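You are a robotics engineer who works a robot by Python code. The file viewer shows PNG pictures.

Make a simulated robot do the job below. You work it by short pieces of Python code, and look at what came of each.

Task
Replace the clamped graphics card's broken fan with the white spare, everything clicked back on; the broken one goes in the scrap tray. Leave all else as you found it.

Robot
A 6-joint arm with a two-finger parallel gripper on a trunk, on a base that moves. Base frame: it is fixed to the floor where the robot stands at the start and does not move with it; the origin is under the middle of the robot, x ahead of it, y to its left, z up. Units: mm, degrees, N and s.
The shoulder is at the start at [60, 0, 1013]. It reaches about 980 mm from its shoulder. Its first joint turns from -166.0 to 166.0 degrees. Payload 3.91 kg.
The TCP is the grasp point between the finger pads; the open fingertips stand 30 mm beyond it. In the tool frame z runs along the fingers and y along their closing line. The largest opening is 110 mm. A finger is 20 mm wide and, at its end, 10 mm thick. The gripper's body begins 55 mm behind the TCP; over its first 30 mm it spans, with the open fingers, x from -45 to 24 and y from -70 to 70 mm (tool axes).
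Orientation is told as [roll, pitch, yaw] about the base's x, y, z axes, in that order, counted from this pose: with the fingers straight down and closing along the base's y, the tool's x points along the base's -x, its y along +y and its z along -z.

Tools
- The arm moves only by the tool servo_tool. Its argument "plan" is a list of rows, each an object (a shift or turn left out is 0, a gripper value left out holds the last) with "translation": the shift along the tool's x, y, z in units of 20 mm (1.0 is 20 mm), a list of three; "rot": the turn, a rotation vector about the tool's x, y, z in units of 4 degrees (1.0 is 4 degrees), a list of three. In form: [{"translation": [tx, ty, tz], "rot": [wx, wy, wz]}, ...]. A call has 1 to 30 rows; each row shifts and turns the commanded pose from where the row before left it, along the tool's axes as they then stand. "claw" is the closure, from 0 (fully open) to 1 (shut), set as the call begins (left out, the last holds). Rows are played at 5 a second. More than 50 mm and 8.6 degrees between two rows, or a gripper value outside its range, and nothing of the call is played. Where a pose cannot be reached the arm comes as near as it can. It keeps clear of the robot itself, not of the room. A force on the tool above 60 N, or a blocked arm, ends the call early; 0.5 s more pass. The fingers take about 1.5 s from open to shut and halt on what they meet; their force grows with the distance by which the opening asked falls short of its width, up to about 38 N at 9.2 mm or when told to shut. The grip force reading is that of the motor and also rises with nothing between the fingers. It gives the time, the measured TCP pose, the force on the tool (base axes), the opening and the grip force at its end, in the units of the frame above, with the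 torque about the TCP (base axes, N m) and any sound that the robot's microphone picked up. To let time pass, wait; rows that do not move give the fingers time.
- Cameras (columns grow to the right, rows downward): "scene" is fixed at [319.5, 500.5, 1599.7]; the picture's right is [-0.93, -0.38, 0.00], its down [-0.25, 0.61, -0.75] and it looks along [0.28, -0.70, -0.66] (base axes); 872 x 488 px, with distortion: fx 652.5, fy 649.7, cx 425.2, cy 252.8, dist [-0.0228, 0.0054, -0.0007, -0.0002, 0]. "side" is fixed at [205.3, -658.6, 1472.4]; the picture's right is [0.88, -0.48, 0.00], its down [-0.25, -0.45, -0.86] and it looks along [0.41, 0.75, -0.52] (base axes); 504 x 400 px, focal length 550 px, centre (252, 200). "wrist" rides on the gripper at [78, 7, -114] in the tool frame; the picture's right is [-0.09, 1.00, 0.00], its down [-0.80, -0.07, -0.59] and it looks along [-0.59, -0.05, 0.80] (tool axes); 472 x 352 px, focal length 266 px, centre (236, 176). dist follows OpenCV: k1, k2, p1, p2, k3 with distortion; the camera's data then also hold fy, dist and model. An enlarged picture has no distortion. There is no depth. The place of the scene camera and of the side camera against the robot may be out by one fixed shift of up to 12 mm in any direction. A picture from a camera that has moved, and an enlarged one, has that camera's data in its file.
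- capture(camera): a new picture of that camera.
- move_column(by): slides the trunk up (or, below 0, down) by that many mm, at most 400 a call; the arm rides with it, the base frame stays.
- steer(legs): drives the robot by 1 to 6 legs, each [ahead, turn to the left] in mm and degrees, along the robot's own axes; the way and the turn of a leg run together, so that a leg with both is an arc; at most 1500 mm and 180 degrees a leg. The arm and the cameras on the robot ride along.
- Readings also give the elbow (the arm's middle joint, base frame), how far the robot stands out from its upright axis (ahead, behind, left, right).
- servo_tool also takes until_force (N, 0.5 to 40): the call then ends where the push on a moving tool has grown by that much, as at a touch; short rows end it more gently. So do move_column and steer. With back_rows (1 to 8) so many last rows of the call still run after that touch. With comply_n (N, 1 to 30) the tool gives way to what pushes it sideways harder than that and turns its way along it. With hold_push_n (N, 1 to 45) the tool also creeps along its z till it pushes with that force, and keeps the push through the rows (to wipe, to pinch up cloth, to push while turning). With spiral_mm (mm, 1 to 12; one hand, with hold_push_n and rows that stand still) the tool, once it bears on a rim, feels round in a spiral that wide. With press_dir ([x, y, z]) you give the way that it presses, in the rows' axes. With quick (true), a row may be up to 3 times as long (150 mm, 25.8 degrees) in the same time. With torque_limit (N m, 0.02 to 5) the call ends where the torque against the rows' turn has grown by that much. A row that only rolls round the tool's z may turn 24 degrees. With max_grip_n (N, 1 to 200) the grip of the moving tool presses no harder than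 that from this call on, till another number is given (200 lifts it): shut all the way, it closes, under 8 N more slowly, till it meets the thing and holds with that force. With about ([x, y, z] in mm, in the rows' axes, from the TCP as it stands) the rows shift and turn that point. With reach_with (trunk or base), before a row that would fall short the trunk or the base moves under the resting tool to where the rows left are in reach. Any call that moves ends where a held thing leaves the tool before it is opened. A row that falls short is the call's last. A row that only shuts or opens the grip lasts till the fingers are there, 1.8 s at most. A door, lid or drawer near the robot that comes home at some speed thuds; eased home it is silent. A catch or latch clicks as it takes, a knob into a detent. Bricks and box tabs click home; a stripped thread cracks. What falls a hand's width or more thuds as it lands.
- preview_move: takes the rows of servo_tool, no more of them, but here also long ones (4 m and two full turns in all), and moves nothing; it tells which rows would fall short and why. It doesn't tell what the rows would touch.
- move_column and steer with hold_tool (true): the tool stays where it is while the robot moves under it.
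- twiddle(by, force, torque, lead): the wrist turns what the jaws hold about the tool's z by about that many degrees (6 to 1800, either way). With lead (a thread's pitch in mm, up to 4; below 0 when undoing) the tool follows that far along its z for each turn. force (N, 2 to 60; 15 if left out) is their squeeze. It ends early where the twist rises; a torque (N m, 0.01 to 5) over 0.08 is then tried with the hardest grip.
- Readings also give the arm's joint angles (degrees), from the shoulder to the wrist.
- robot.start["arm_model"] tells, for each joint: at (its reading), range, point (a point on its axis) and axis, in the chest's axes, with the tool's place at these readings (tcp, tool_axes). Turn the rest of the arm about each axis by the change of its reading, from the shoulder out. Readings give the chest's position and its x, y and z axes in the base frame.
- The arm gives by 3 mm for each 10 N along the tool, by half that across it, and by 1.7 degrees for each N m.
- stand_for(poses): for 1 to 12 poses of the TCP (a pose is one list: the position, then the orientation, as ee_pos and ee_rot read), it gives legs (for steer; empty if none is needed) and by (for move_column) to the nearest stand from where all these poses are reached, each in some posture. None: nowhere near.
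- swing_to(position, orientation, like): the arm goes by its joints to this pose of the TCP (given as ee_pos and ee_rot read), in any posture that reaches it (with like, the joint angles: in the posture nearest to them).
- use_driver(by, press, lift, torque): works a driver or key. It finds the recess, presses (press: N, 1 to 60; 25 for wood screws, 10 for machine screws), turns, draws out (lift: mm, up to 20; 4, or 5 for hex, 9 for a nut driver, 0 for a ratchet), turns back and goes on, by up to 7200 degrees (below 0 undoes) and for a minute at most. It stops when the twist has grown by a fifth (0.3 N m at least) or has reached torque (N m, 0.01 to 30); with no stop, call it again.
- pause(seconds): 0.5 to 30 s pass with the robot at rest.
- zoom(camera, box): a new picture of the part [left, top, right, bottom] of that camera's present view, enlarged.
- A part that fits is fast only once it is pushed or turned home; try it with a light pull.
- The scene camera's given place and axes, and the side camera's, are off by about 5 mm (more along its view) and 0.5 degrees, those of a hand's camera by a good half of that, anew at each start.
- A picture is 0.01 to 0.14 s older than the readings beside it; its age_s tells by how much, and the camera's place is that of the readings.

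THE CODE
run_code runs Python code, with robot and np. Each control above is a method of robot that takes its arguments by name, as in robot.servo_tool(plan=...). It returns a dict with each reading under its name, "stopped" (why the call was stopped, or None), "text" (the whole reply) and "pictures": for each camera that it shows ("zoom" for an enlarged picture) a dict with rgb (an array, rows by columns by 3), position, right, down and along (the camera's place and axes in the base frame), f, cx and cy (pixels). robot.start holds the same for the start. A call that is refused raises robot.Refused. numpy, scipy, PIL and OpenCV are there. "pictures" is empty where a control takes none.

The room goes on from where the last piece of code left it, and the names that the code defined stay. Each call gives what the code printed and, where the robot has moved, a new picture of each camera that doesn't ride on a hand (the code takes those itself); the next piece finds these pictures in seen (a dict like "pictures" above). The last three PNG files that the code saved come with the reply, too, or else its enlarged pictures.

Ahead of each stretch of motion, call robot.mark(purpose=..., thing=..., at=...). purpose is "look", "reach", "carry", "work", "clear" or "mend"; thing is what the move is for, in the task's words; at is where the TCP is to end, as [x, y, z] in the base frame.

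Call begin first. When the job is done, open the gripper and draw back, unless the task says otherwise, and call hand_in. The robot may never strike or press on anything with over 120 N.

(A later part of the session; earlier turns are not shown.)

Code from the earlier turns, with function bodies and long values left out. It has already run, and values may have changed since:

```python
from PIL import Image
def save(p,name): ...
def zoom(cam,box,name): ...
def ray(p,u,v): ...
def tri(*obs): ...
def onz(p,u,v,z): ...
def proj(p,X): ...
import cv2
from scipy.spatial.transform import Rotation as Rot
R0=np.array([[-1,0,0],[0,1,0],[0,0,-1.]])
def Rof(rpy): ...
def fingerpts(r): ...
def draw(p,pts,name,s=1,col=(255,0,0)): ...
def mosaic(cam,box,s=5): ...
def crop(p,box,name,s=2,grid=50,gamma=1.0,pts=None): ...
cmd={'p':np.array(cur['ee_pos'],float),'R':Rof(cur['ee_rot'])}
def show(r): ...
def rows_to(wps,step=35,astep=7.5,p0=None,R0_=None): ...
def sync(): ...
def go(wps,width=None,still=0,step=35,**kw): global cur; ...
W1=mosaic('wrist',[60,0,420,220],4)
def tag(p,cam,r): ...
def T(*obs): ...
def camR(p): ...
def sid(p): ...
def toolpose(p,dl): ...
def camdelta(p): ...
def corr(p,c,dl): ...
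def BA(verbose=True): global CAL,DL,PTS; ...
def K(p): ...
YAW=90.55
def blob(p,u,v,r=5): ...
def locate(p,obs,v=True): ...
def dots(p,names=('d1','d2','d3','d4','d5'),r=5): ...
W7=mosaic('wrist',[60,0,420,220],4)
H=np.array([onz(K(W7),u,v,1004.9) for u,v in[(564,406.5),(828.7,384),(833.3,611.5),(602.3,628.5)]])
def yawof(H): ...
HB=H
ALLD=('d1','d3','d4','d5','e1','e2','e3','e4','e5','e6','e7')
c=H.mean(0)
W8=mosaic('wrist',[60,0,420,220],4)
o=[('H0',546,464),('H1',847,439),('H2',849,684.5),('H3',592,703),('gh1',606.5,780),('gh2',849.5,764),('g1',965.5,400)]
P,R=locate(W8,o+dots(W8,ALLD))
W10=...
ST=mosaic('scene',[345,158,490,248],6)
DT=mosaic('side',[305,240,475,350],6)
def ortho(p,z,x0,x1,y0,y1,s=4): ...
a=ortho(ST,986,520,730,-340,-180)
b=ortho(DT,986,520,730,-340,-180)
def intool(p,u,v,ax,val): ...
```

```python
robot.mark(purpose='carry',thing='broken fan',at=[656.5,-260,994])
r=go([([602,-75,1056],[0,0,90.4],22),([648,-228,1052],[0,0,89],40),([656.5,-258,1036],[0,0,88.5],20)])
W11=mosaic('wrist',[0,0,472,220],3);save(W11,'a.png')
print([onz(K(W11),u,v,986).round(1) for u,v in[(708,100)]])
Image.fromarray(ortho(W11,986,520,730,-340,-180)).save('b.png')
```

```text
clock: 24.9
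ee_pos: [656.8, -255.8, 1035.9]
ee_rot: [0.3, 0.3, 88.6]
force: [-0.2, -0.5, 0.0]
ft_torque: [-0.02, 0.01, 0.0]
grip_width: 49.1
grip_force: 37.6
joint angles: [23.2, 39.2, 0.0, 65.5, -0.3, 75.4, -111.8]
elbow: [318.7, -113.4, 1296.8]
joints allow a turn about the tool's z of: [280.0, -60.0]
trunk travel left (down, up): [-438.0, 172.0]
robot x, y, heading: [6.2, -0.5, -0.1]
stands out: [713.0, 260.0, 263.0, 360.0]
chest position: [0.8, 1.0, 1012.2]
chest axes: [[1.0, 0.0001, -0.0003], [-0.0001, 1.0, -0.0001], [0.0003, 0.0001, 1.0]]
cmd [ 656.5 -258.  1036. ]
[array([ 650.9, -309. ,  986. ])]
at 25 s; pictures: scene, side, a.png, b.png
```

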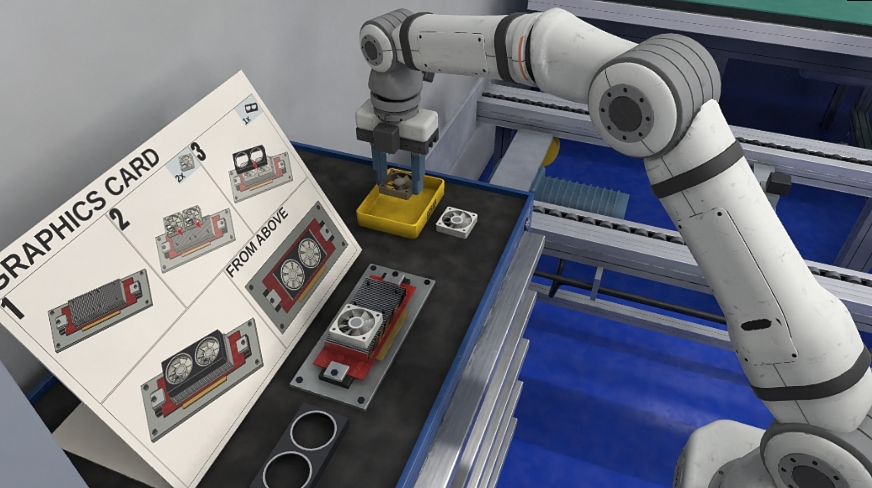

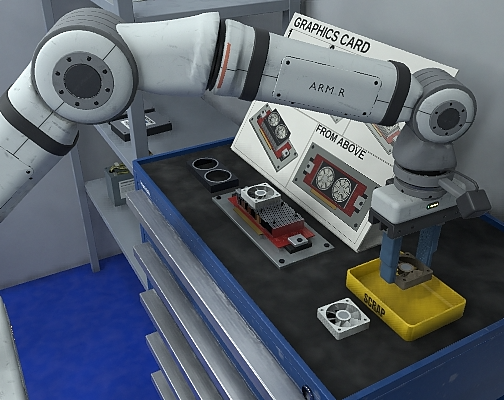

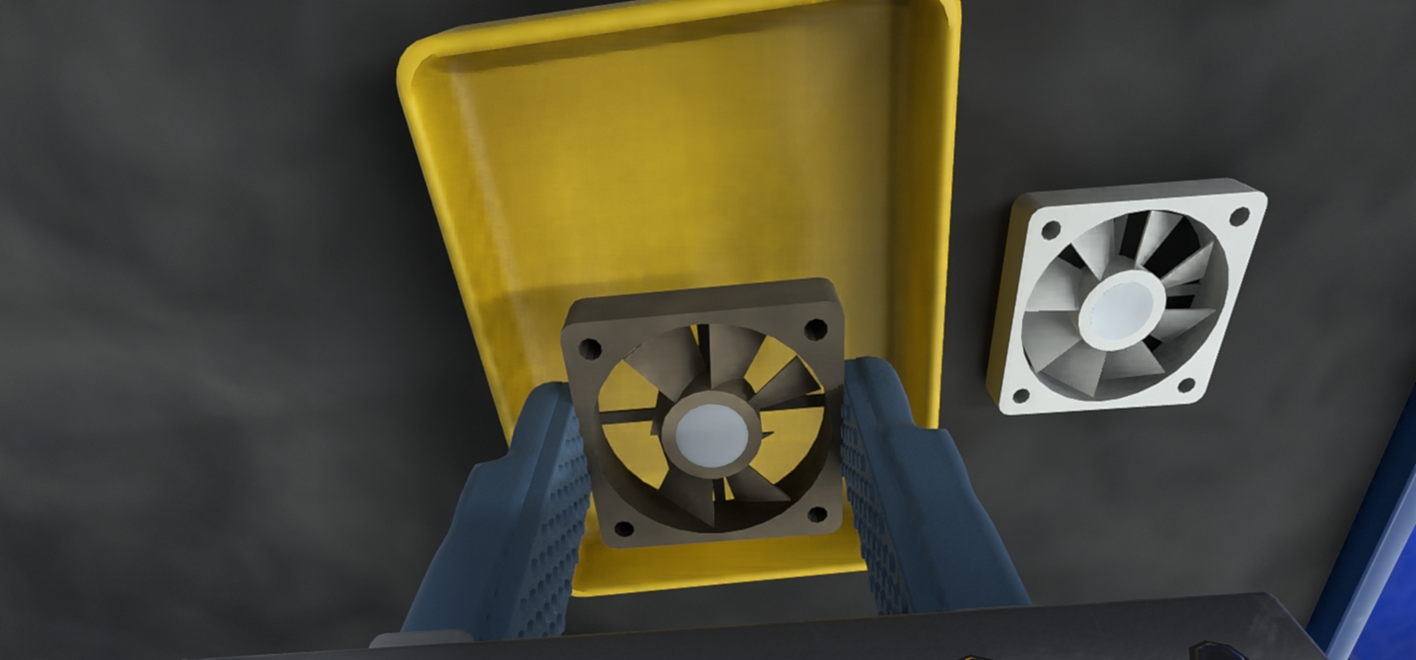

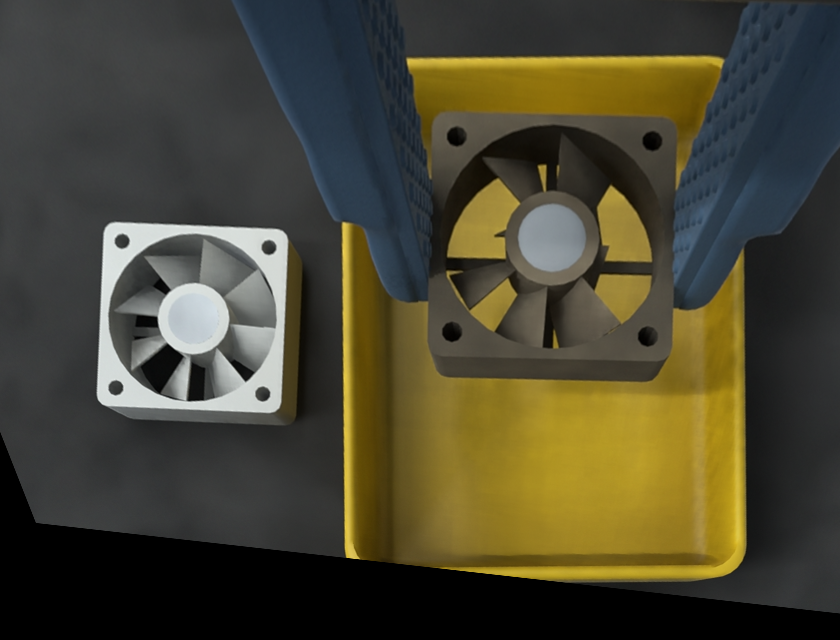

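```python
print([onz(K(W11),u,v,971.2).round(1) for u,v in[(1051,230),(1239.5,216.5),(1186,385),(1021,396)]])
r=go([([656,-259,1001],None,12)])
r=go([([656,-259,989],None,2)],until_force=3)
print(r['stopped'])
if r['stopped'] and r['ee_pos'][2]<998:
    cmd['p'][2]=r['ee_pos'][2]
    robot.mark(purpose='clear',thing='broken fan',at=[656,-259,1030])
    r=go([],width=57,still=2)
    robot.mark(purpose='reach',thing='white spare fan',at=[560.7,-254,991.5])
    r=go([([656,-259,1028],None,14),([640,-258.5,1037],None,20),([574,-256,1037],[0,0,87.7],34),([560.5,-255.5,1028],None,17)],still=1)
W12=mosaic('wrist',[60,0,420,220],4);save(W12,'a.png')
```

```text
[array([ 579.7, -273.5,  971.2]), array([ 539.6, -271.8,  971.2]), array([ 541.5, -231.8,  971.2]), array([ 581.4, -233.4,  971.2])]
clock: 25.8
ee_pos: [655.3, -258.0, 1001.5]
ee_rot: [0.3, 0.3, 88.6]
force: [0.0, 0.3, -0.4]
ft_torque: [0.0, 0.04, 0.0]
grip_width: 49.1
grip_force: 37.4
joint angles: [23.4, 40.4, 0.0, 68.8, -0.3, 71.0, -111.9]
elbow: [326.0, -114.8, 1292.5]
joints allow a turn about the tool's z of: [280.0, -60.0]
trunk travel left (down, up): [-438.0, 172.0]
robot x, y, heading: [6.2, -0.5, -0.1]
stands out: [713.0, 260.0, 263.0, 361.0]
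chest position: [0.7, 0.9, 1012.2]
chest axes: [[1.0, 0.0001, -0.0002], [-0.0001, 1.0, 0.0], [0.0002, 0.0, 1.0]]
cmd [ 656. -259. 1001.]
clock: 27.4
ee_pos: [656.6, -257.8, 996.1]
ee_rot: [0.3, 0.3, 88.6]
force: [0.5, -0.2, 1.0]
ft_torque: [0.04, 0.02, 0.0]
grip_width: 49.1
grip_force: 37.9
joint angles: [23.3, 40.8, 0.0, 69.1, -0.3, 70.3, -111.8]
elbow: [324.4, -114.5, 1290.0]
joints allow a turn about the tool's z of: [280.0, -60.0]
trunk travel left (down, up): [-438.0, 172.0]
robot x, y, heading: [6.2, -0.5, -0.1]
stands out: [714.0, 260.0, 263.0, 361.0]
chest position: [0.7, 0.9, 1012.2]
chest axes: [[1.0, 0.0001, -0.0001], [-0.0001, 1.0, 0.0], [0.0001, 0.0, 1.0]]
stopped in row 5: the force on the tool changed by as much as was asked; the commanded pose now lies on the row's line, as far along as the tool got
cmd [ 656. -259.  989.]
stopped in row 5: the force on the tool changed by as much as was asked; the commanded pose now lies on the row's line, as far along as the tool got
clock: 28.3
ee_pos: [656.1, -258.1, 996.0]
ee_rot: [0.1, 0.1, 88.6]
force: [0.1, -0.3, -0.5]
mean force: [-0.13, -0.01, 0.38]
ft_torque: [0.0, 0.01, -0.03]
grip_width: 56.8
grip_force: 0.1
joint angles: [23.4, 40.7, 0.0, 69.3, -0.1, 70.1, -112.0]
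elbow: [322.8, -114.0, 1293.0]
joints allow a turn about the tool's z of: [280.0, -60.0]
trunk travel left (down, up): [-438.0, 172.0]
robot x, y, heading: [6.2, -0.5, -0.1]
stands out: [713.0, 260.0, 263.0, 362.0]
chest position: [0.7, 0.9, 1012.2]
chest axes: [[1.0, 0.0001, -0.0002], [-0.0001, 1.0, 0.0], [0.0002, 0.0, 1.0]]
cmd [ 656.  -259.   996.1]
clock: 30.2
ee_pos: [560.7, -255.7, 1026.6]
ee_rot: [-0.1, 0.1, 87.8]
force: [-0.3, -0.6, 0.5]
ft_torque: [0.04, 0.02, -0.02]
grip_width: 56.8
grip_force: 0.2
joint angles: [27.0, 26.2, 0.0, 89.1, 0.0, 64.6, -114.8]
elbow: [250.2, -93.6, 1355.8]
joints allow a turn about the tool's z of: [280.0, -50.0]
trunk travel left (down, up): [-438.0, 172.0]
robot x, y, heading: [6.2, -0.5, -0.1]
stands out: [617.0, 260.0, 263.0, 358.0]
chest position: [0.7, 0.9, 1012.2]
chest axes: [[1.0, 0.0001, -0.0002], [-0.0001, 1.0, 0.0], [0.0002, 0.0, 1.0]]
cmd [ 560.5 -255.5 1028. ]
at 31 s; pictures: scene, side, a.png
```

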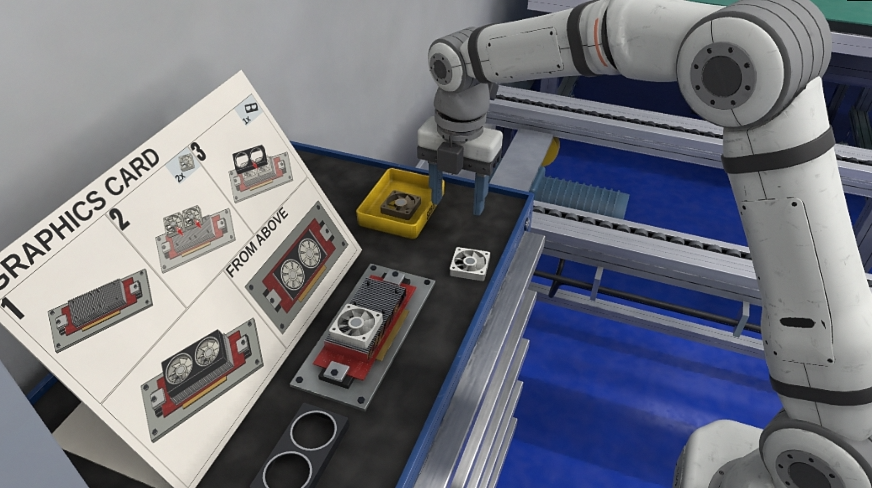

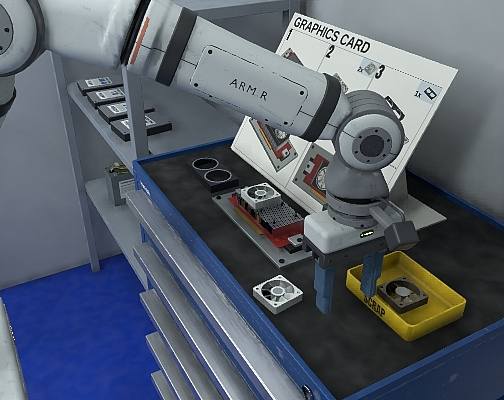

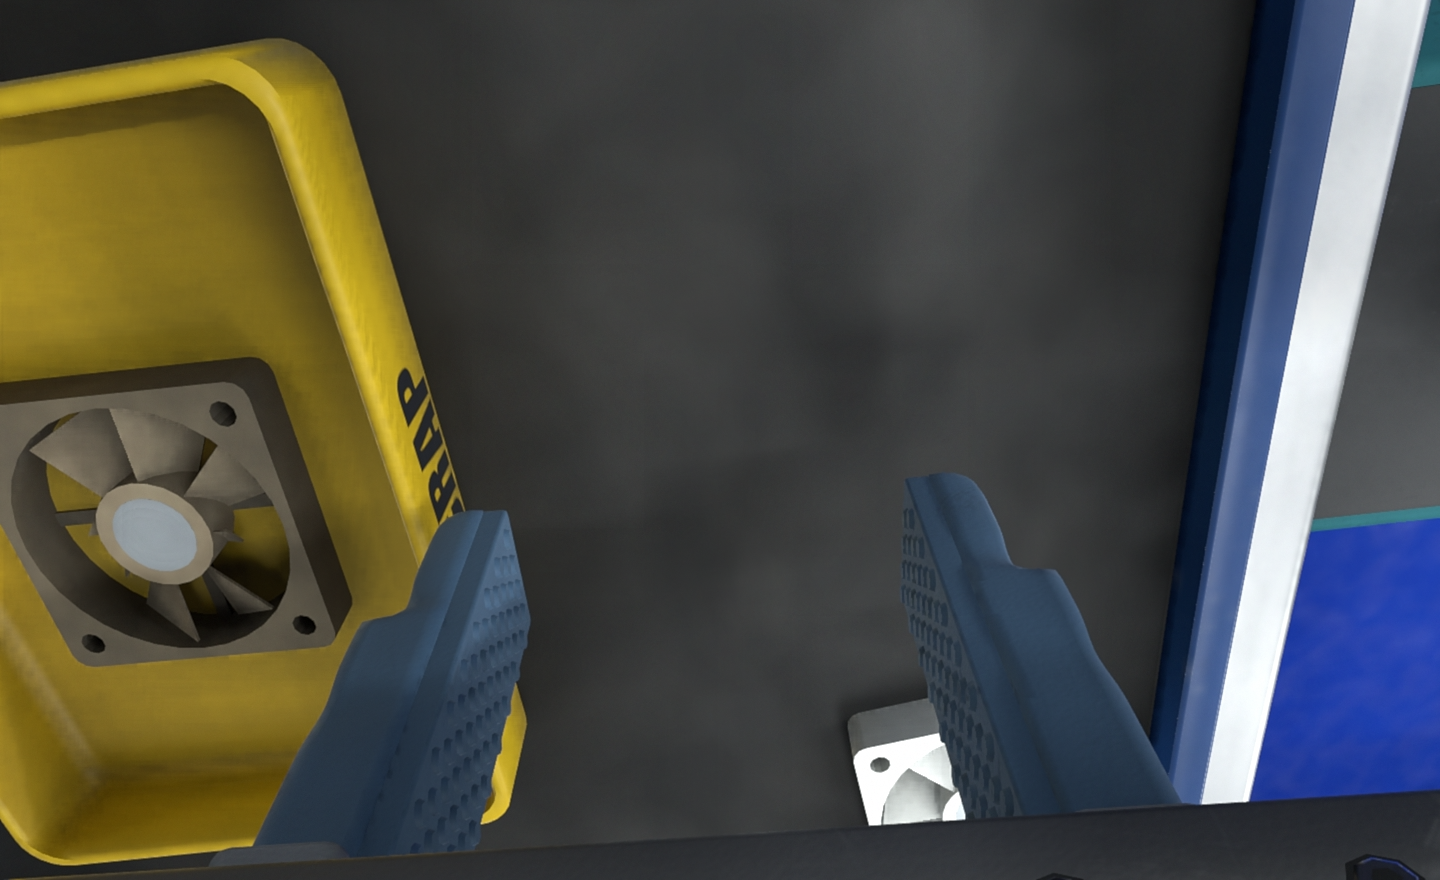

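```python
SS=mosaic('scene',[415,225,535,305],7);DS=mosaic('side',[230,255,330,335],7)
save(SS,'a.png');save(DS,'b.png')
a=ortho(SS,971.3,460,580,-215,-95,6);b=ortho(DS,971.3,460,580,-215,-95,6)
Image.fromarray(np.hstack([a,b])).save('c.png')
```

```text
at 31 s; pictures: a.png, b.png, c.png
```

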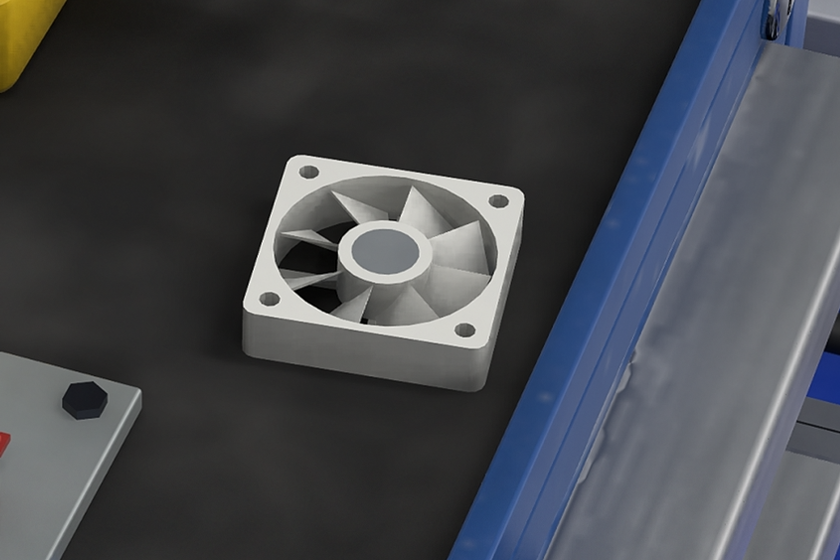

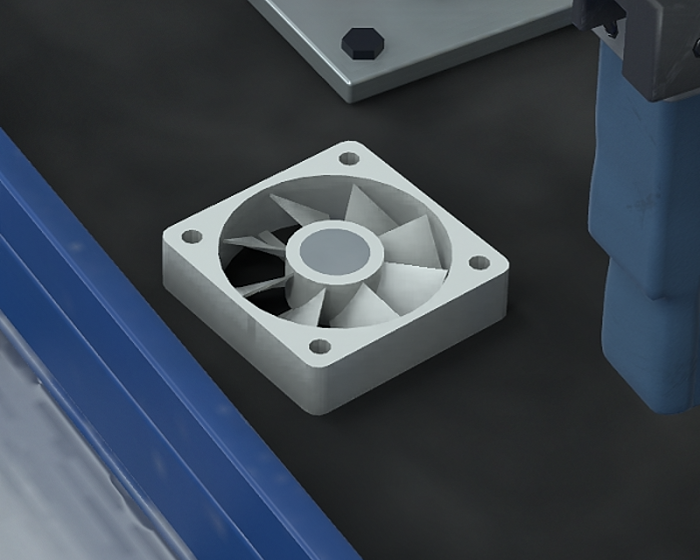

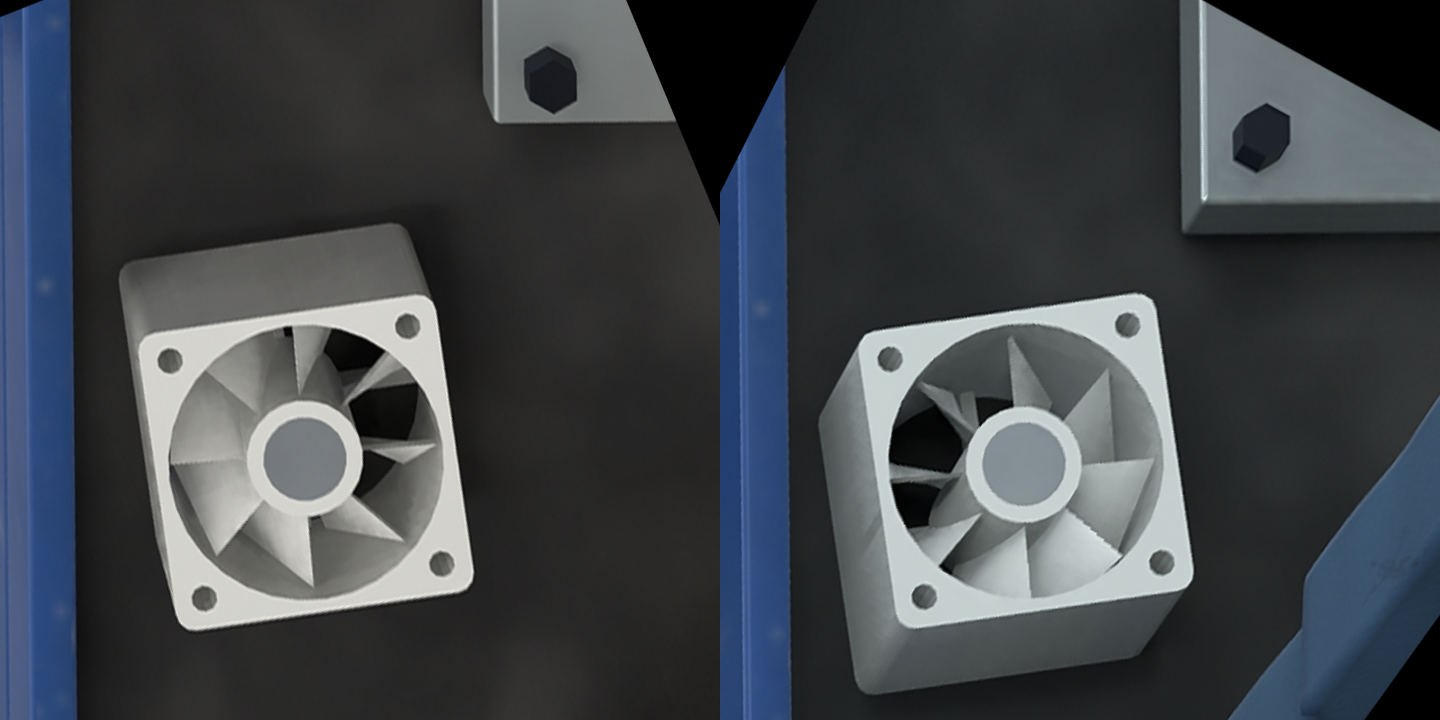

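```python
HS=np.array([T((SS,*a),(DS,*b))[0] for a,b in[((309,172),(479,262.5)),((498.5,201),(320,346)),((465,330),(191,236)),((269.5,299),(348.5,159))]]);print(HS,HS.mean(0),yawof(HS))
print('wrist hole',onz(K(W12),880,765,971.3))
for z in(959,963,966,969,972):
    print(z,'scene',onz(K(SS),700,0,z).round(1)[:2],onz(K(SS),449,558,z).round(1)[:2],'side',onz(K(DS),0,128,z).round(1)[:2],onz(K(DS),361,559,z).round(1)[:2],'wristtop',onz(K(W12),1295,0,z).round(1)[:2],onz(K(W12),1171,770,z).round(1)[:2],'wristfoot',onz(K(W12),1256,0,z).round(1)[:2],onz(K(W12),1152,720,z).round(1)[:2],'W1',onz(K(W1),626,0,z).round(1)[:2],onz(K(W1),980,474,z).round(1)[:2])
crop(W12,[1000,400,1440,840],'a.png',2,gamma=.55)
```

```text
[[ 533.5 -188.8  971.4]
 [ 493.9 -194.6  971.4]
 [ 488.1 -154.9  971.5]
 [ 527.7 -149.3  971.3]] [ 510.8 -171.9  971.4] (np.float64(8.190861376463362), np.float64(8.33256009637411), np.float64(40.008249149394196), np.float64(40.02249367543206))
wrist hole [ 534.10392532 -188.49593823  971.3       ]
959 scene [ 476.6 -288.6] [ 474.4 -105.2] side [477.2 -92.4] [ 478.6 -235.3] wristtop [ 470.6 -312.2] [ 468.9 -168.5] wristfoot [ 476.  -312.9] [ 474.8 -183.3] W1 [ 473.5 -161.5] [472.4 -21.8]
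963 scene [ 475.6 -283.7] [ 473.3 -101.5] side [475.  -96.9] [ 476.4 -238.7] wristtop [ 472.4 -312.6] [ 470.8 -172.1] wristfoot [ 477.7 -313.3] [ 476.5 -186.6] W1 [ 473.1 -161.5] [472.1 -23.9]
966 scene [ 474.8 -280.1] [472.6 -98.7] side [ 473.4 -100.3] [ 474.8 -241.3] wristtop [ 473.7 -312.9] [ 472.2 -174.9] wristfoot [ 479.  -313.6] [ 477.8 -189.1] W1 [ 472.9 -161.5] [471.9 -25.5]
969 scene [ 474.  -276.4] [471.8 -95.9] side [ 471.7 -103.7] [ 473.1 -243.8] wristtop [ 475.1 -313.3] [ 473.5 -177.6] wristfoot [ 480.3 -313.9] [ 479.1 -191.5] W1 [ 472.6 -161.5] [471.6 -27.1]
972 scene [ 473.2 -272.7] [471.  -93.1] side [ 470.1 -107.1] [ 471.5 -246.4] wristtop [ 476.4 -313.6] [ 474.9 -180.3] wristfoot [ 481.5 -314.3] [ 480.4 -194. ] W1 [ 472.4 -161.5] [471.4 -28.6]
at 31 s; pictures: a.png
```

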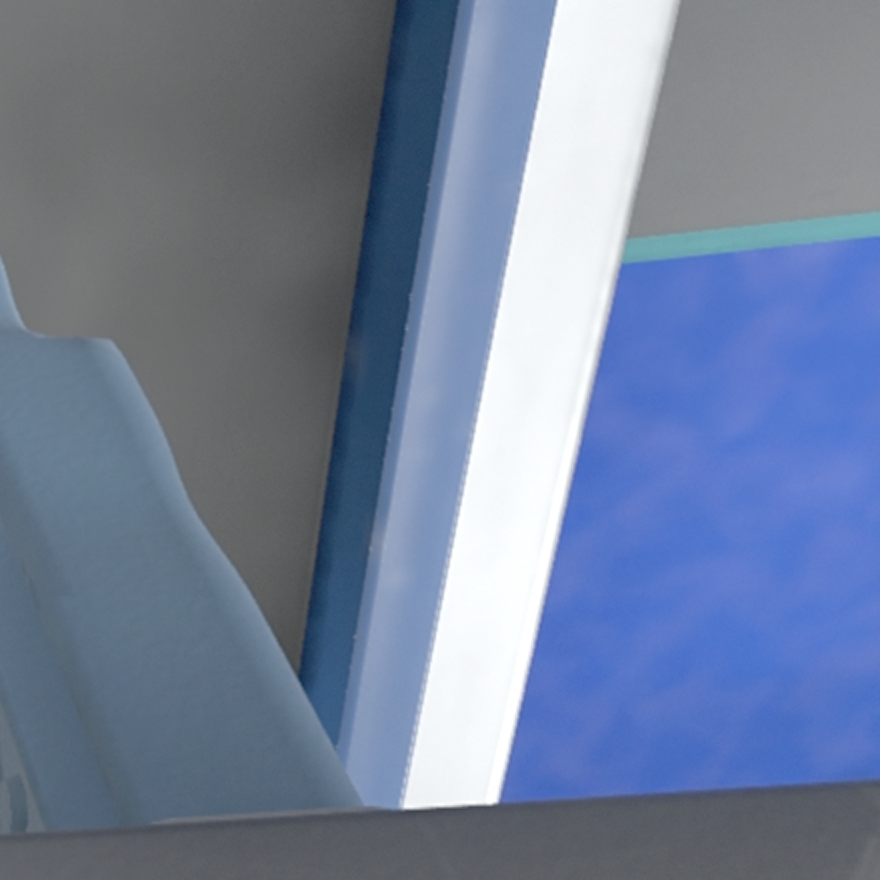

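```python
P,R=toolpose(W12,DL);cmd['p']=P.copy();cmd['R']=R.copy()
robot.mark(purpose='reach',thing='white spare fan',at=[510.8,-171.9,991.7])
r=go([([510.8,-171.9,1020],[0,0,8.25])],width=66,still=1)
W13=mosaic('wrist',[60,0,420,220],4);save(W13,'a.png')
for i in range(4):PTS['S%d'%i]=HS[i]
print(proj(K(W13),HS))
```

```text
clock: 33.5
ee_pos: [509.9, -171.0, 1021.3]
ee_rot: [0.1, 0.0, 8.0]
force: [0.7, 0.6, 0.4]
ft_torque: [0.02, -0.04, 0.0]
grip_width: 66.0
grip_force: 0.1
joint angles: [21.0, 15.9, 0.0, 105.6, 0.1, 58.5, -29.0]
elbow: [196.4, -52.3, 1389.8]
joints allow a turn about the tool's z of: [200.0, -140.0]
trunk travel left (down, up): [-438.0, 172.0]
robot x, y, heading: [6.2, -0.5, -0.1]
stands out: [563.0, 260.0, 263.0, 263.0]
chest position: [0.5, 1.0, 1012.2]
chest axes: [[1.0, 0.0001, 0.0], [-0.0001, 1.0, -0.0002], [0.0, 0.0002, 1.0]]
cmd [ 510.8 -171.9 1020. ]
[[602.88351711 611.26496496]
 [564.78250001 393.94200776]
 [821.48335607 370.60941593]
 [826.32323436 592.81553463]]
at 33 s; pictures: scene, side, a.png
```

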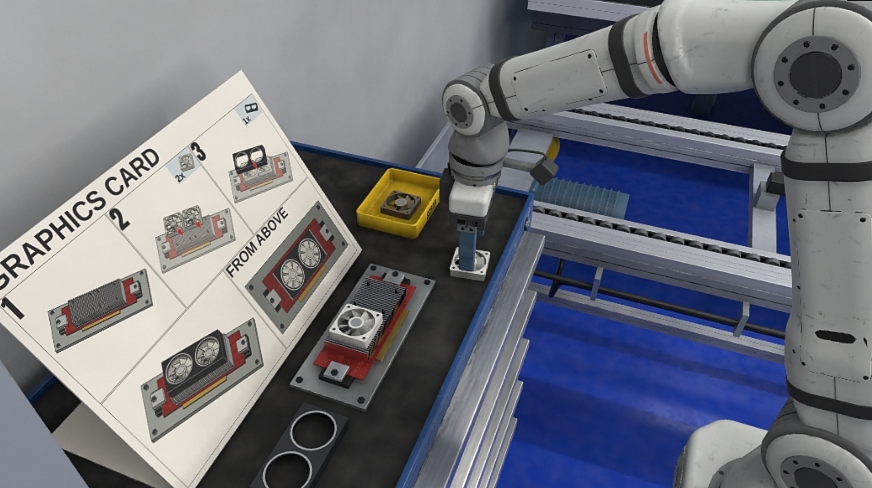

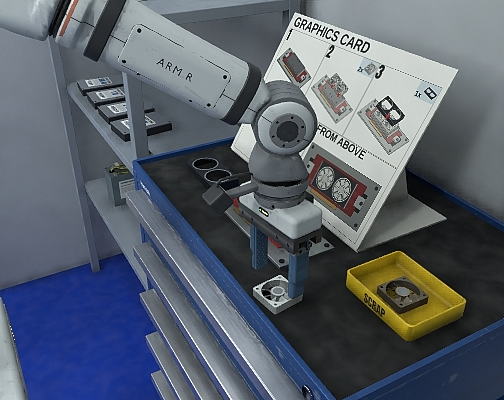

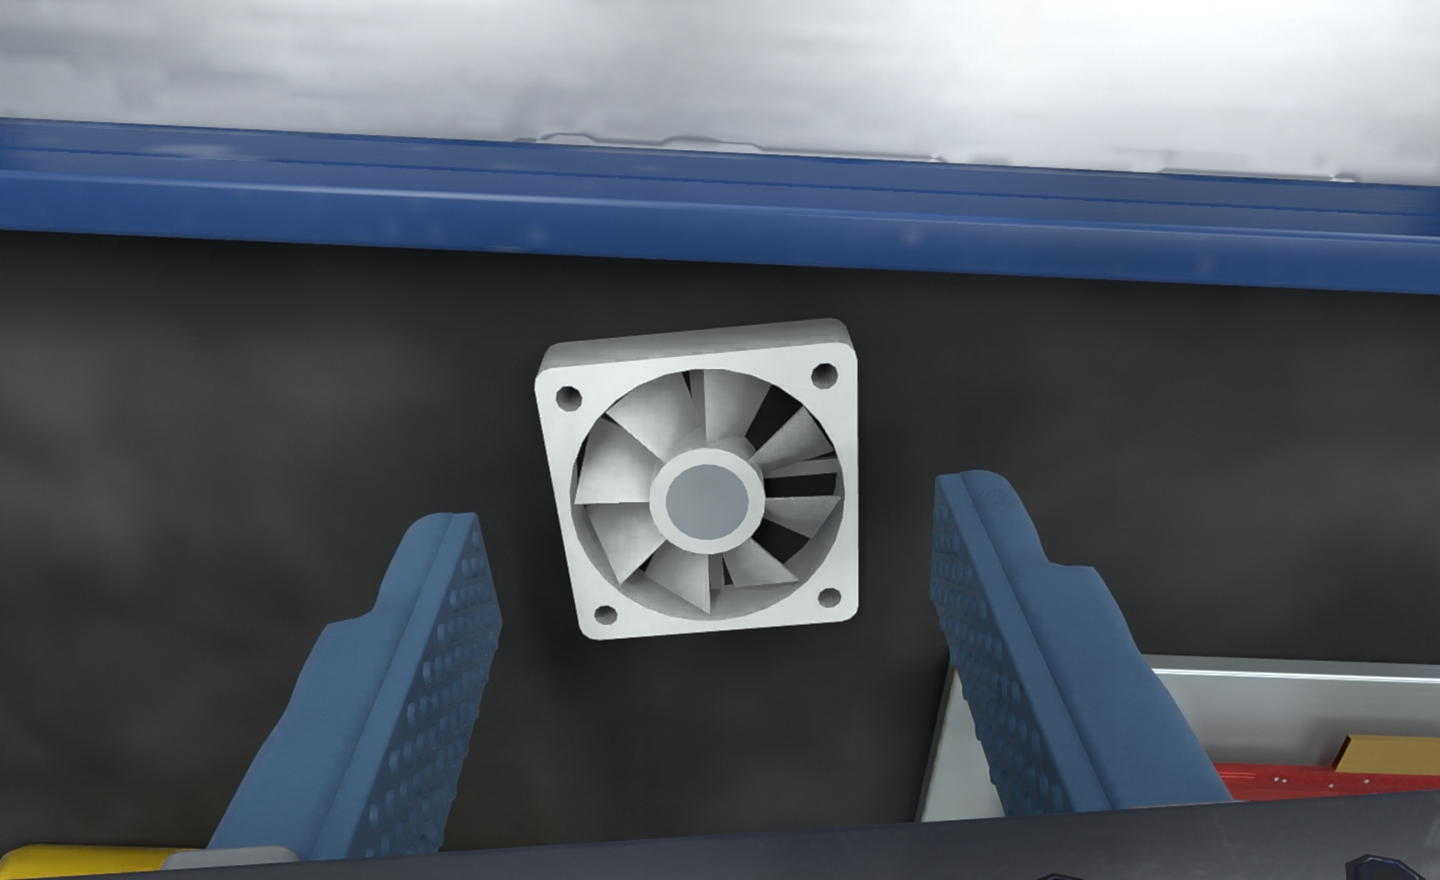

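```python
P,R=locate(W13,[('S0',605.3,615),('S1',568.7,398.3),('S2',824.3,376),('S3',829.3,597.7)])
cmd['p']=P.copy();cmd['R']=R.copy()
r=go([([510.8,-171.8,991.7],[0,0,8.2],8)])
r=go([],width=38,still=4)
W14=mosaic('wrist',[60,0,420,220],4);save(W14,'a.png')
```

```text
true [ 509.39 -171.73 1020.91] [0.06 0.   8.03] res [ 0.4  0.2 -0.5  0.4  0.3 -0.3 -0.4 -0.7]
clock: 34.7
ee_pos: [511.0, -170.9, 991.7]
ee_rot: [0.1, 0.1, 8.1]
force: [0.0, -0.5, 0.1]
ft_torque: [-0.01, -0.01, 0.0]
grip_width: 66.0
grip_force: 0.0
joint angles: [20.9, 17.9, 0.0, 107.6, 0.2, 54.5, -29.1]
elbow: [210.4, -54.8, 1383.3]
joints allow a turn about the tool's z of: [200.0, -140.0]
trunk travel left (down, up): [-438.0, 172.0]
robot x, y, heading: [6.2, -0.5, -0.1]
stands out: [566.0, 260.0, 263.0, 263.0]
chest position: [0.6, 0.9, 1012.2]
chest axes: [[1.0, 0.0001, 0.0], [-0.0001, 1.0, 0.0], [0.0, 0.0, 1.0]]
cmd [ 510.8 -171.8  991.7]
clock: 36.0
ee_pos: [511.2, -170.8, 991.6]
ee_rot: [0.1, -0.1, 8.5]
force: [0.0, -0.3, 0.2]
mean force: [0.1, 0.19, 0.03]
ft_torque: [0.0, 0.0, 0.0]
grip_width: 48.7
grip_force: 38.1
joint angles: [20.9, 17.9, 0.0, 107.6, 0.1, 54.4, -29.5]
elbow: [210.4, -54.8, 1383.3]
joints allow a turn about the tool's z of: [200.0, -140.0]
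trunk travel left (down, up): [-438.0, 172.0]
robot x, y, heading: [6.2, -0.5, -0.1]
stands out: [566.0, 260.0, 263.0, 263.0]
chest position: [0.6, 0.9, 1012.2]
chest axes: [[1.0, 0.0001, -0.0001], [-0.0001, 1.0, 0.0], [0.0001, 0.0, 1.0]]
cmd [ 510.8 -171.8  991.7]
at 36 s; pictures: scene, side, a.png
```

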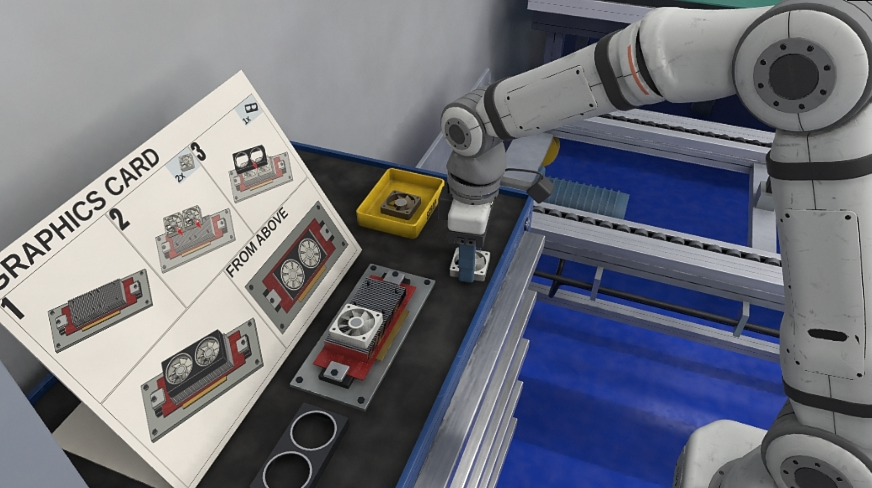

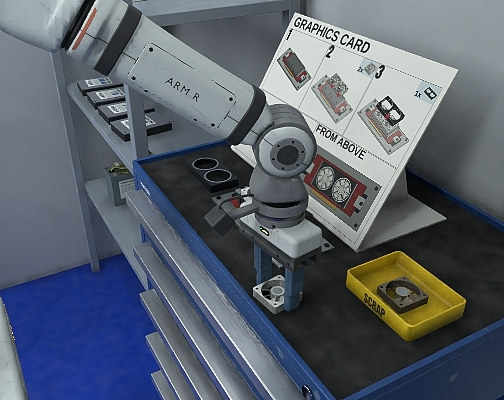

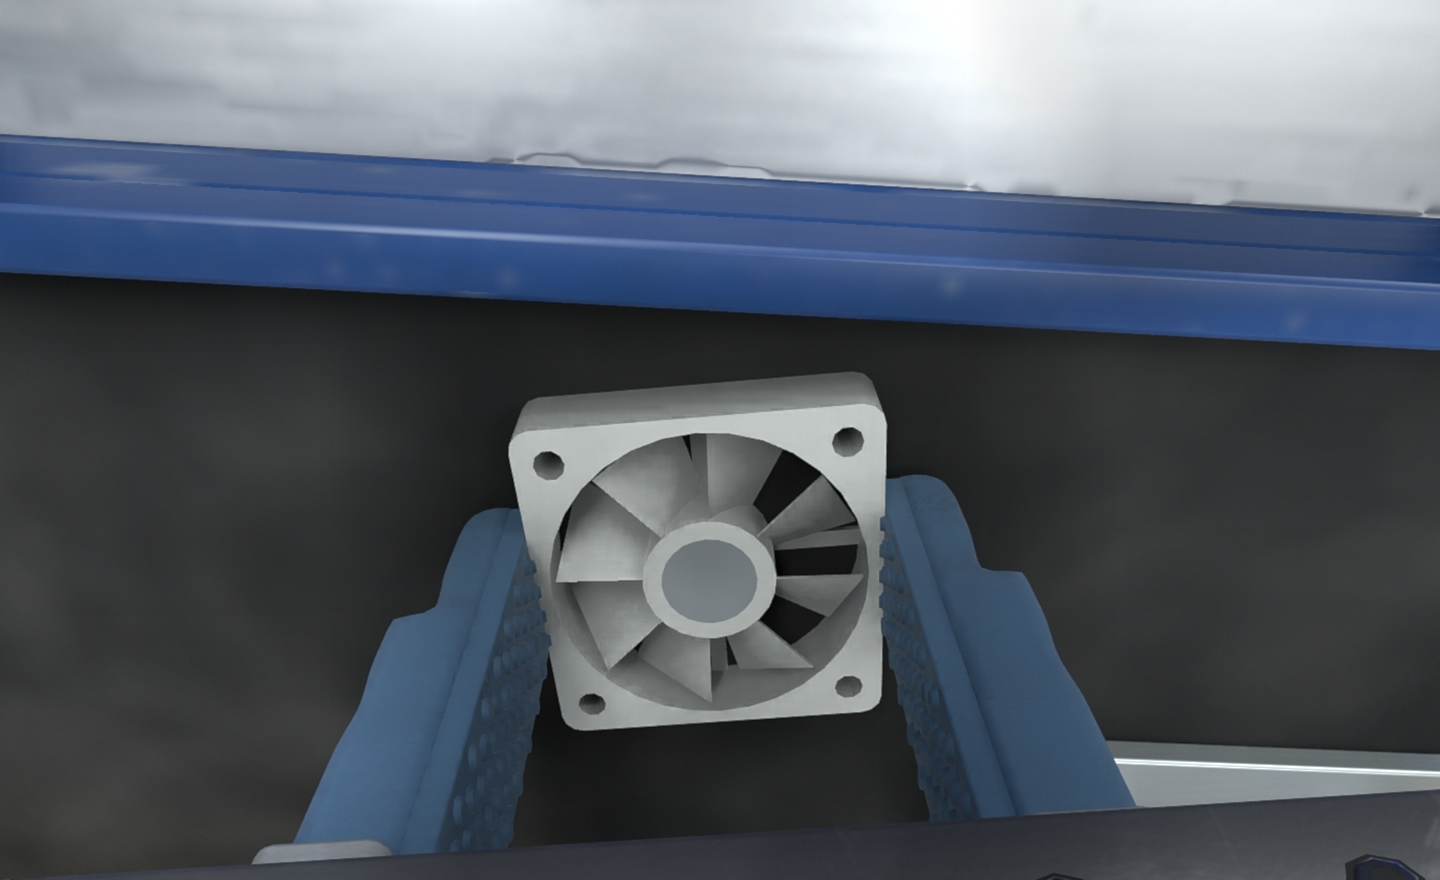

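```python
robot.mark(purpose='carry',thing='white spare fan',at=[593.9,-33.8,1025.3])
r=go([([510.8,-171.8,1008],None,9),([518,-160,1045],[0,0,22],20),([590,-42,1052],[0,0,87],20),([593.9,-34.2,1040],[0,0,90.4],8)],still=1)
W15=mosaic('wrist',[60,0,420,220],4);save(W15,'a.png')
def autoloc(p,names=ALLD,rng=16):
    g=cv2.GaussianBlur(p['rgb'][...,1].astype(np.float32),(0,0),1.6)-cv2.GaussianBlur(p['rgb'][...,1].astype(np.float32),(0,0),4)
    uv=proj(K(p),np.array([PTS[n] for n in names]));ui=np.round(uv).astype(int);best=None
    for dx in range(-rng,rng+1):
        for dy in range(-rng,rng+1):
            s=np.minimum(g[np.clip(ui[:,1]+dy,0,None),ui[:,0]+dx],40).sum()
            if best is None or s>best[0]:best=(s,dx,dy)
    return locate(p,[(n,)+blob(p,u+best[1],v+best[2],4)[1:] for n,(u,v) in zip(names,uv)])
P,R=autoloc(W15)
D15=mosaic('side',[215,150,330,260],6);save(D15,'b.png')
```

```text
clock: 39.5
ee_pos: [595.9, -34.4, 1040.1]
ee_rot: [0.2, -0.1, 90.6]
force: [-0.1, -0.7, -1.1]
ft_torque: [0.0, 0.0, -0.01]
grip_width: 48.7
grip_force: 37.9
joint angles: [3.6, 22.3, 0.0, 93.0, 0.1, 65.0, -94.2]
elbow: [246.8, -12.3, 1367.8]
joints allow a turn about the tool's z of: [260.0, -70.0]
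trunk travel left (down, up): [-438.0, 172.0]
robot x, y, heading: [6.2, -0.5, -0.1]
stands out: [652.0, 260.0, 263.0, 263.0]
chest position: [0.6, 0.9, 1012.2]
chest axes: [[1.0, 0.0001, -0.0001], [-0.0001, 1.0, 0.0], [0.0001, 0.0, 1.0]]
cmd [ 593.9  -34.2 1040. ]
true [ 595.57  -33.52 1039.5 ] [ 2.300e-01 -9.000e-02  9.052e+01] res [ 0.   0.1 -0.   0.1  0.2 -0.1  0.1  0.2  0.2 -0.1 -0.   0.  -0.  -0.
 -0.2 -0.2 -0.2 -0.1  0.1 -0.  -0.1  0. ]
at 40 s; pictures: scene, side, a.png, b.png
```

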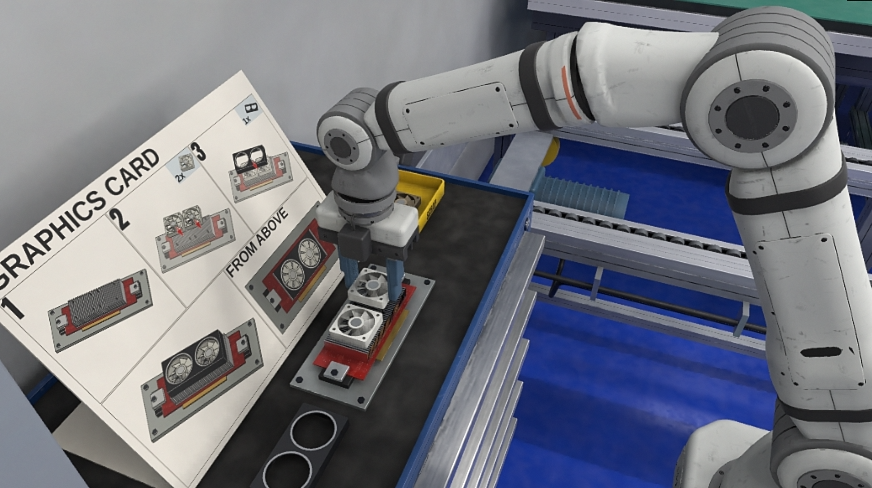

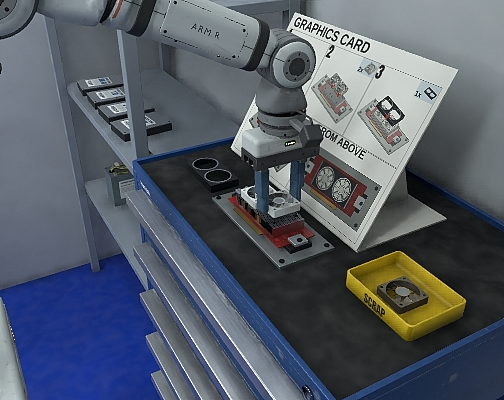

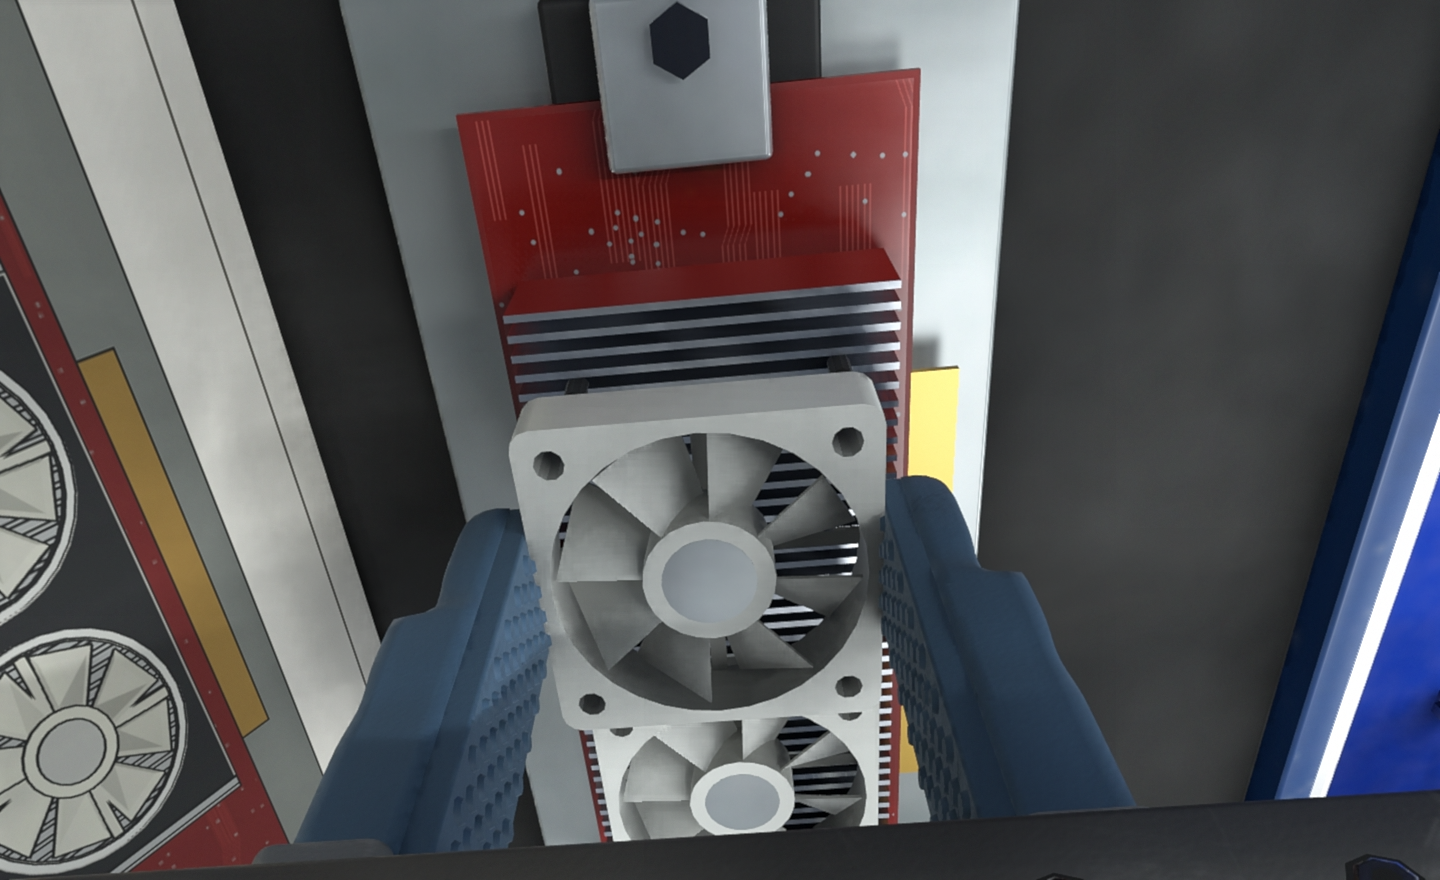

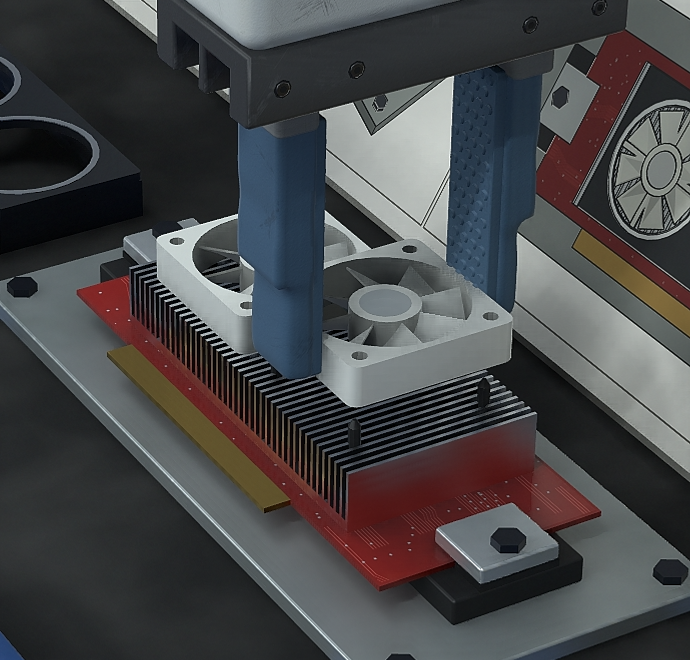

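```python
uvh=[(548.7,465.7),(847.7,442),(848.7,686.3),(592.3,704)]
def fanpose(p):
    P,R=toolpose(p,DL);H=np.array([onz(K(p),u,v,P[2]-21) for u,v in uvh]);print('fan',H.mean(0).round(2),np.round(yawof(H),2),'target',HB.mean(0).round(2));return H.mean(0),np.mean(yawof(H)[:2])
c2,y2=fanpose(W15)
d=HB.mean(0)-c2
cmd['p']=P.copy();cmd['R']=R.copy()
e=Rot.from_matrix(R@R0.T).as_euler('xyz',degrees=True)
r=go([([P[0]+d[0],P[1]+d[1],1035.5],[0.05,0,e[2]+0.52-y2],2.5)],still=1)
W16=mosaic('wrist',[60,0,420,220],4);P,R=autoloc(W16);c2,y2=fanpose(W16)
D16=mosaic('side',[215,150,330,260],6);save(D16,'b.png')
```

```text
fan [ 595.5   -33.36 1018.5 ] [ 0.25  0.37 40.09 40.11] target [ 593.89  -34.16 1004.9 ]
clock: 40.2
ee_pos: [593.8, -35.8, 1036.7]
ee_rot: [0.2, -0.1, 90.5]
force: [0.2, 0.5, -0.1]
ft_torque: [-0.01, 0.02, -0.02]
grip_width: 48.7
grip_force: 38.2
joint angles: [3.8, 22.2, 0.0, 93.7, 0.1, 64.4, -94.3]
elbow: [246.8, -12.3, 1367.8]
joints allow a turn about the tool's z of: [260.0, -70.0]
trunk travel left (down, up): [-438.0, 172.0]
robot x, y, heading: [6.2, -0.5, -0.1]
stands out: [650.0, 260.0, 263.0, 263.0]
chest position: [0.6, 0.9, 1012.2]
chest axes: [[1.0, 0.0001, -0.0001], [-0.0001, 1.0, 0.0], [0.0001, 0.0, 1.0]]
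cmd [ 593.96  -34.32 1035.5 ]
true [ 593.66  -34.64 1036.22] [ 2.000e-01 -7.000e-02  9.048e+01] res [ 0.  -0.   0.2  0.1  0.1 -0.  -0.   0.1  0.  -0.1 -0.   0.1 -0.   0.1
 -0.2 -0.  -0.2 -0.   0.2 -0.   0.1 -0.1]
fan [ 593.61  -34.48 1015.22] [ 0.22  0.32 40.09 40.1 ] target [ 593.89  -34.16 1004.9 ]
at 40 s; pictures: scene, side, b.png
```

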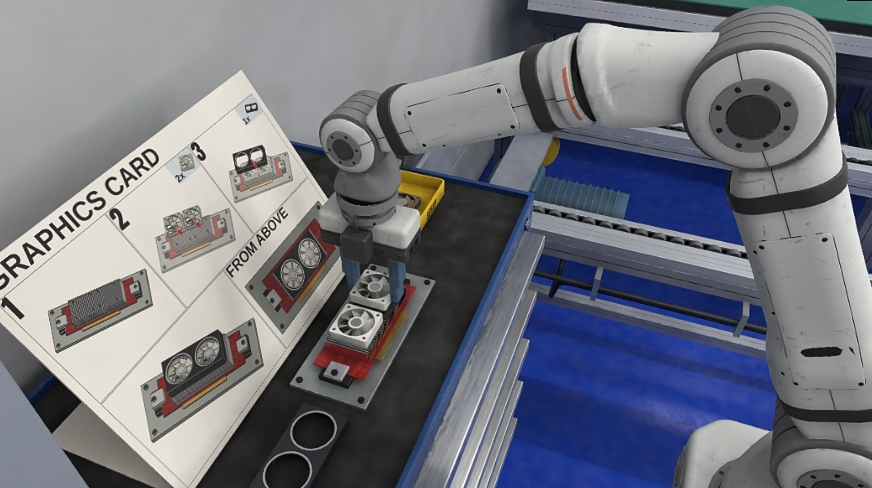

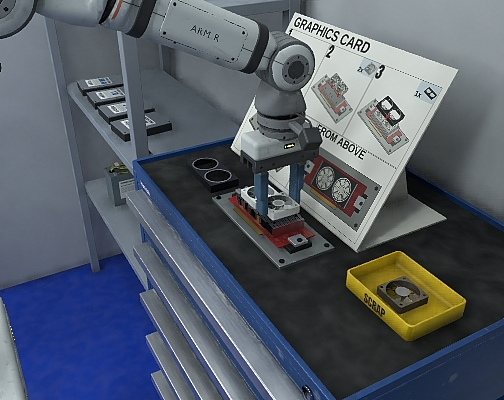

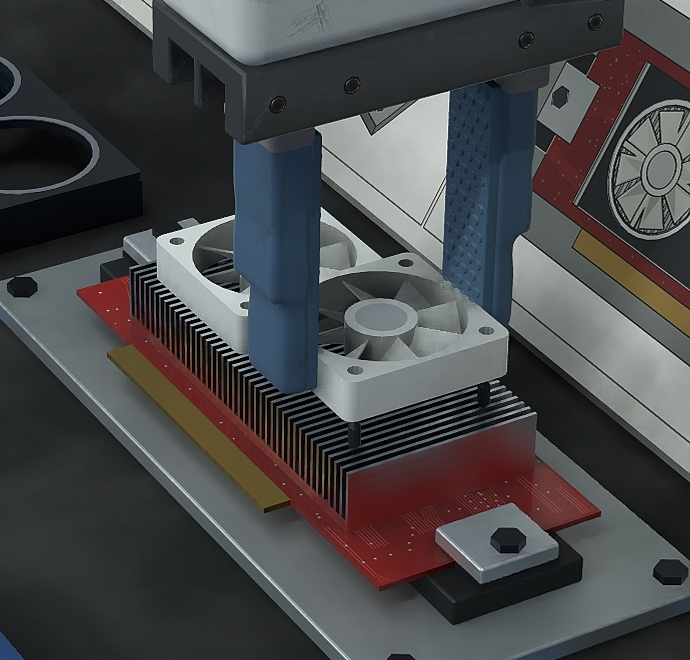

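```python
robot.mark(purpose='work',thing='white spare fan',at=[593.9,-34.2,1025.5])
r=go([([594.05,-34.15,1033.5],None,2),([594.05,-34.15,1018],None,1.6)],until_force=20)
W17=mosaic('wrist',[60,0,420,220],4);P,R=autoloc(W17);c2,y2=fanpose(W17);save(W17,'a.png')
D17=mosaic('side',[215,150,330,260],6);save(D17,'b.png')
```

```text
clock: 42.9
ee_pos: [594.3, -34.8, 1025.9]
ee_rot: [0.1, -0.1, 90.6]
force: [-0.4, 3.3, 18.1]
ft_torque: [0.13, 0.04, 0.01]
grip_width: 48.7
grip_force: 37.7
joint angles: [3.8, 22.8, 0.0, 94.5, 0.1, 62.8, -94.5]
elbow: [250.1, -12.4, 1366.5]
joints allow a turn about the tool's z of: [260.0, -70.0]
trunk travel left (down, up): [-438.0, 172.0]
robot x, y, heading: [6.2, -0.5, -0.1]
stands out: [650.0, 260.0, 263.0, 263.0]
chest position: [-0.2, 1.1, 1013.7]
chest axes: [[1.0, 0.0001, 0.0008], [-0.0001, 1.0, -0.0005], [-0.0008, 0.0005, 1.0]]
heard: snap
cmd [ 594.05  -34.15 1018.  ]
true [ 593.86  -34.29 1026.03] [ 4.00e-02 -8.00e-02  9.06e+01] res [ 0.   0.2  0.2  0.   0.   0.1 -0.   0.1  0.   0.1 -0.  -0.  -0.1 -0.1
 -0.2 -0.2 -0.1 -0.1  0.2  0.1  0.1 -0.1]
fan [ 593.87  -34.13 1005.03] [ 0.43  0.44 40.1  40.11] target [ 593.89  -34.16 1004.9 ]
at 43 s; pictures: scene, side, a.png, b.png
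```

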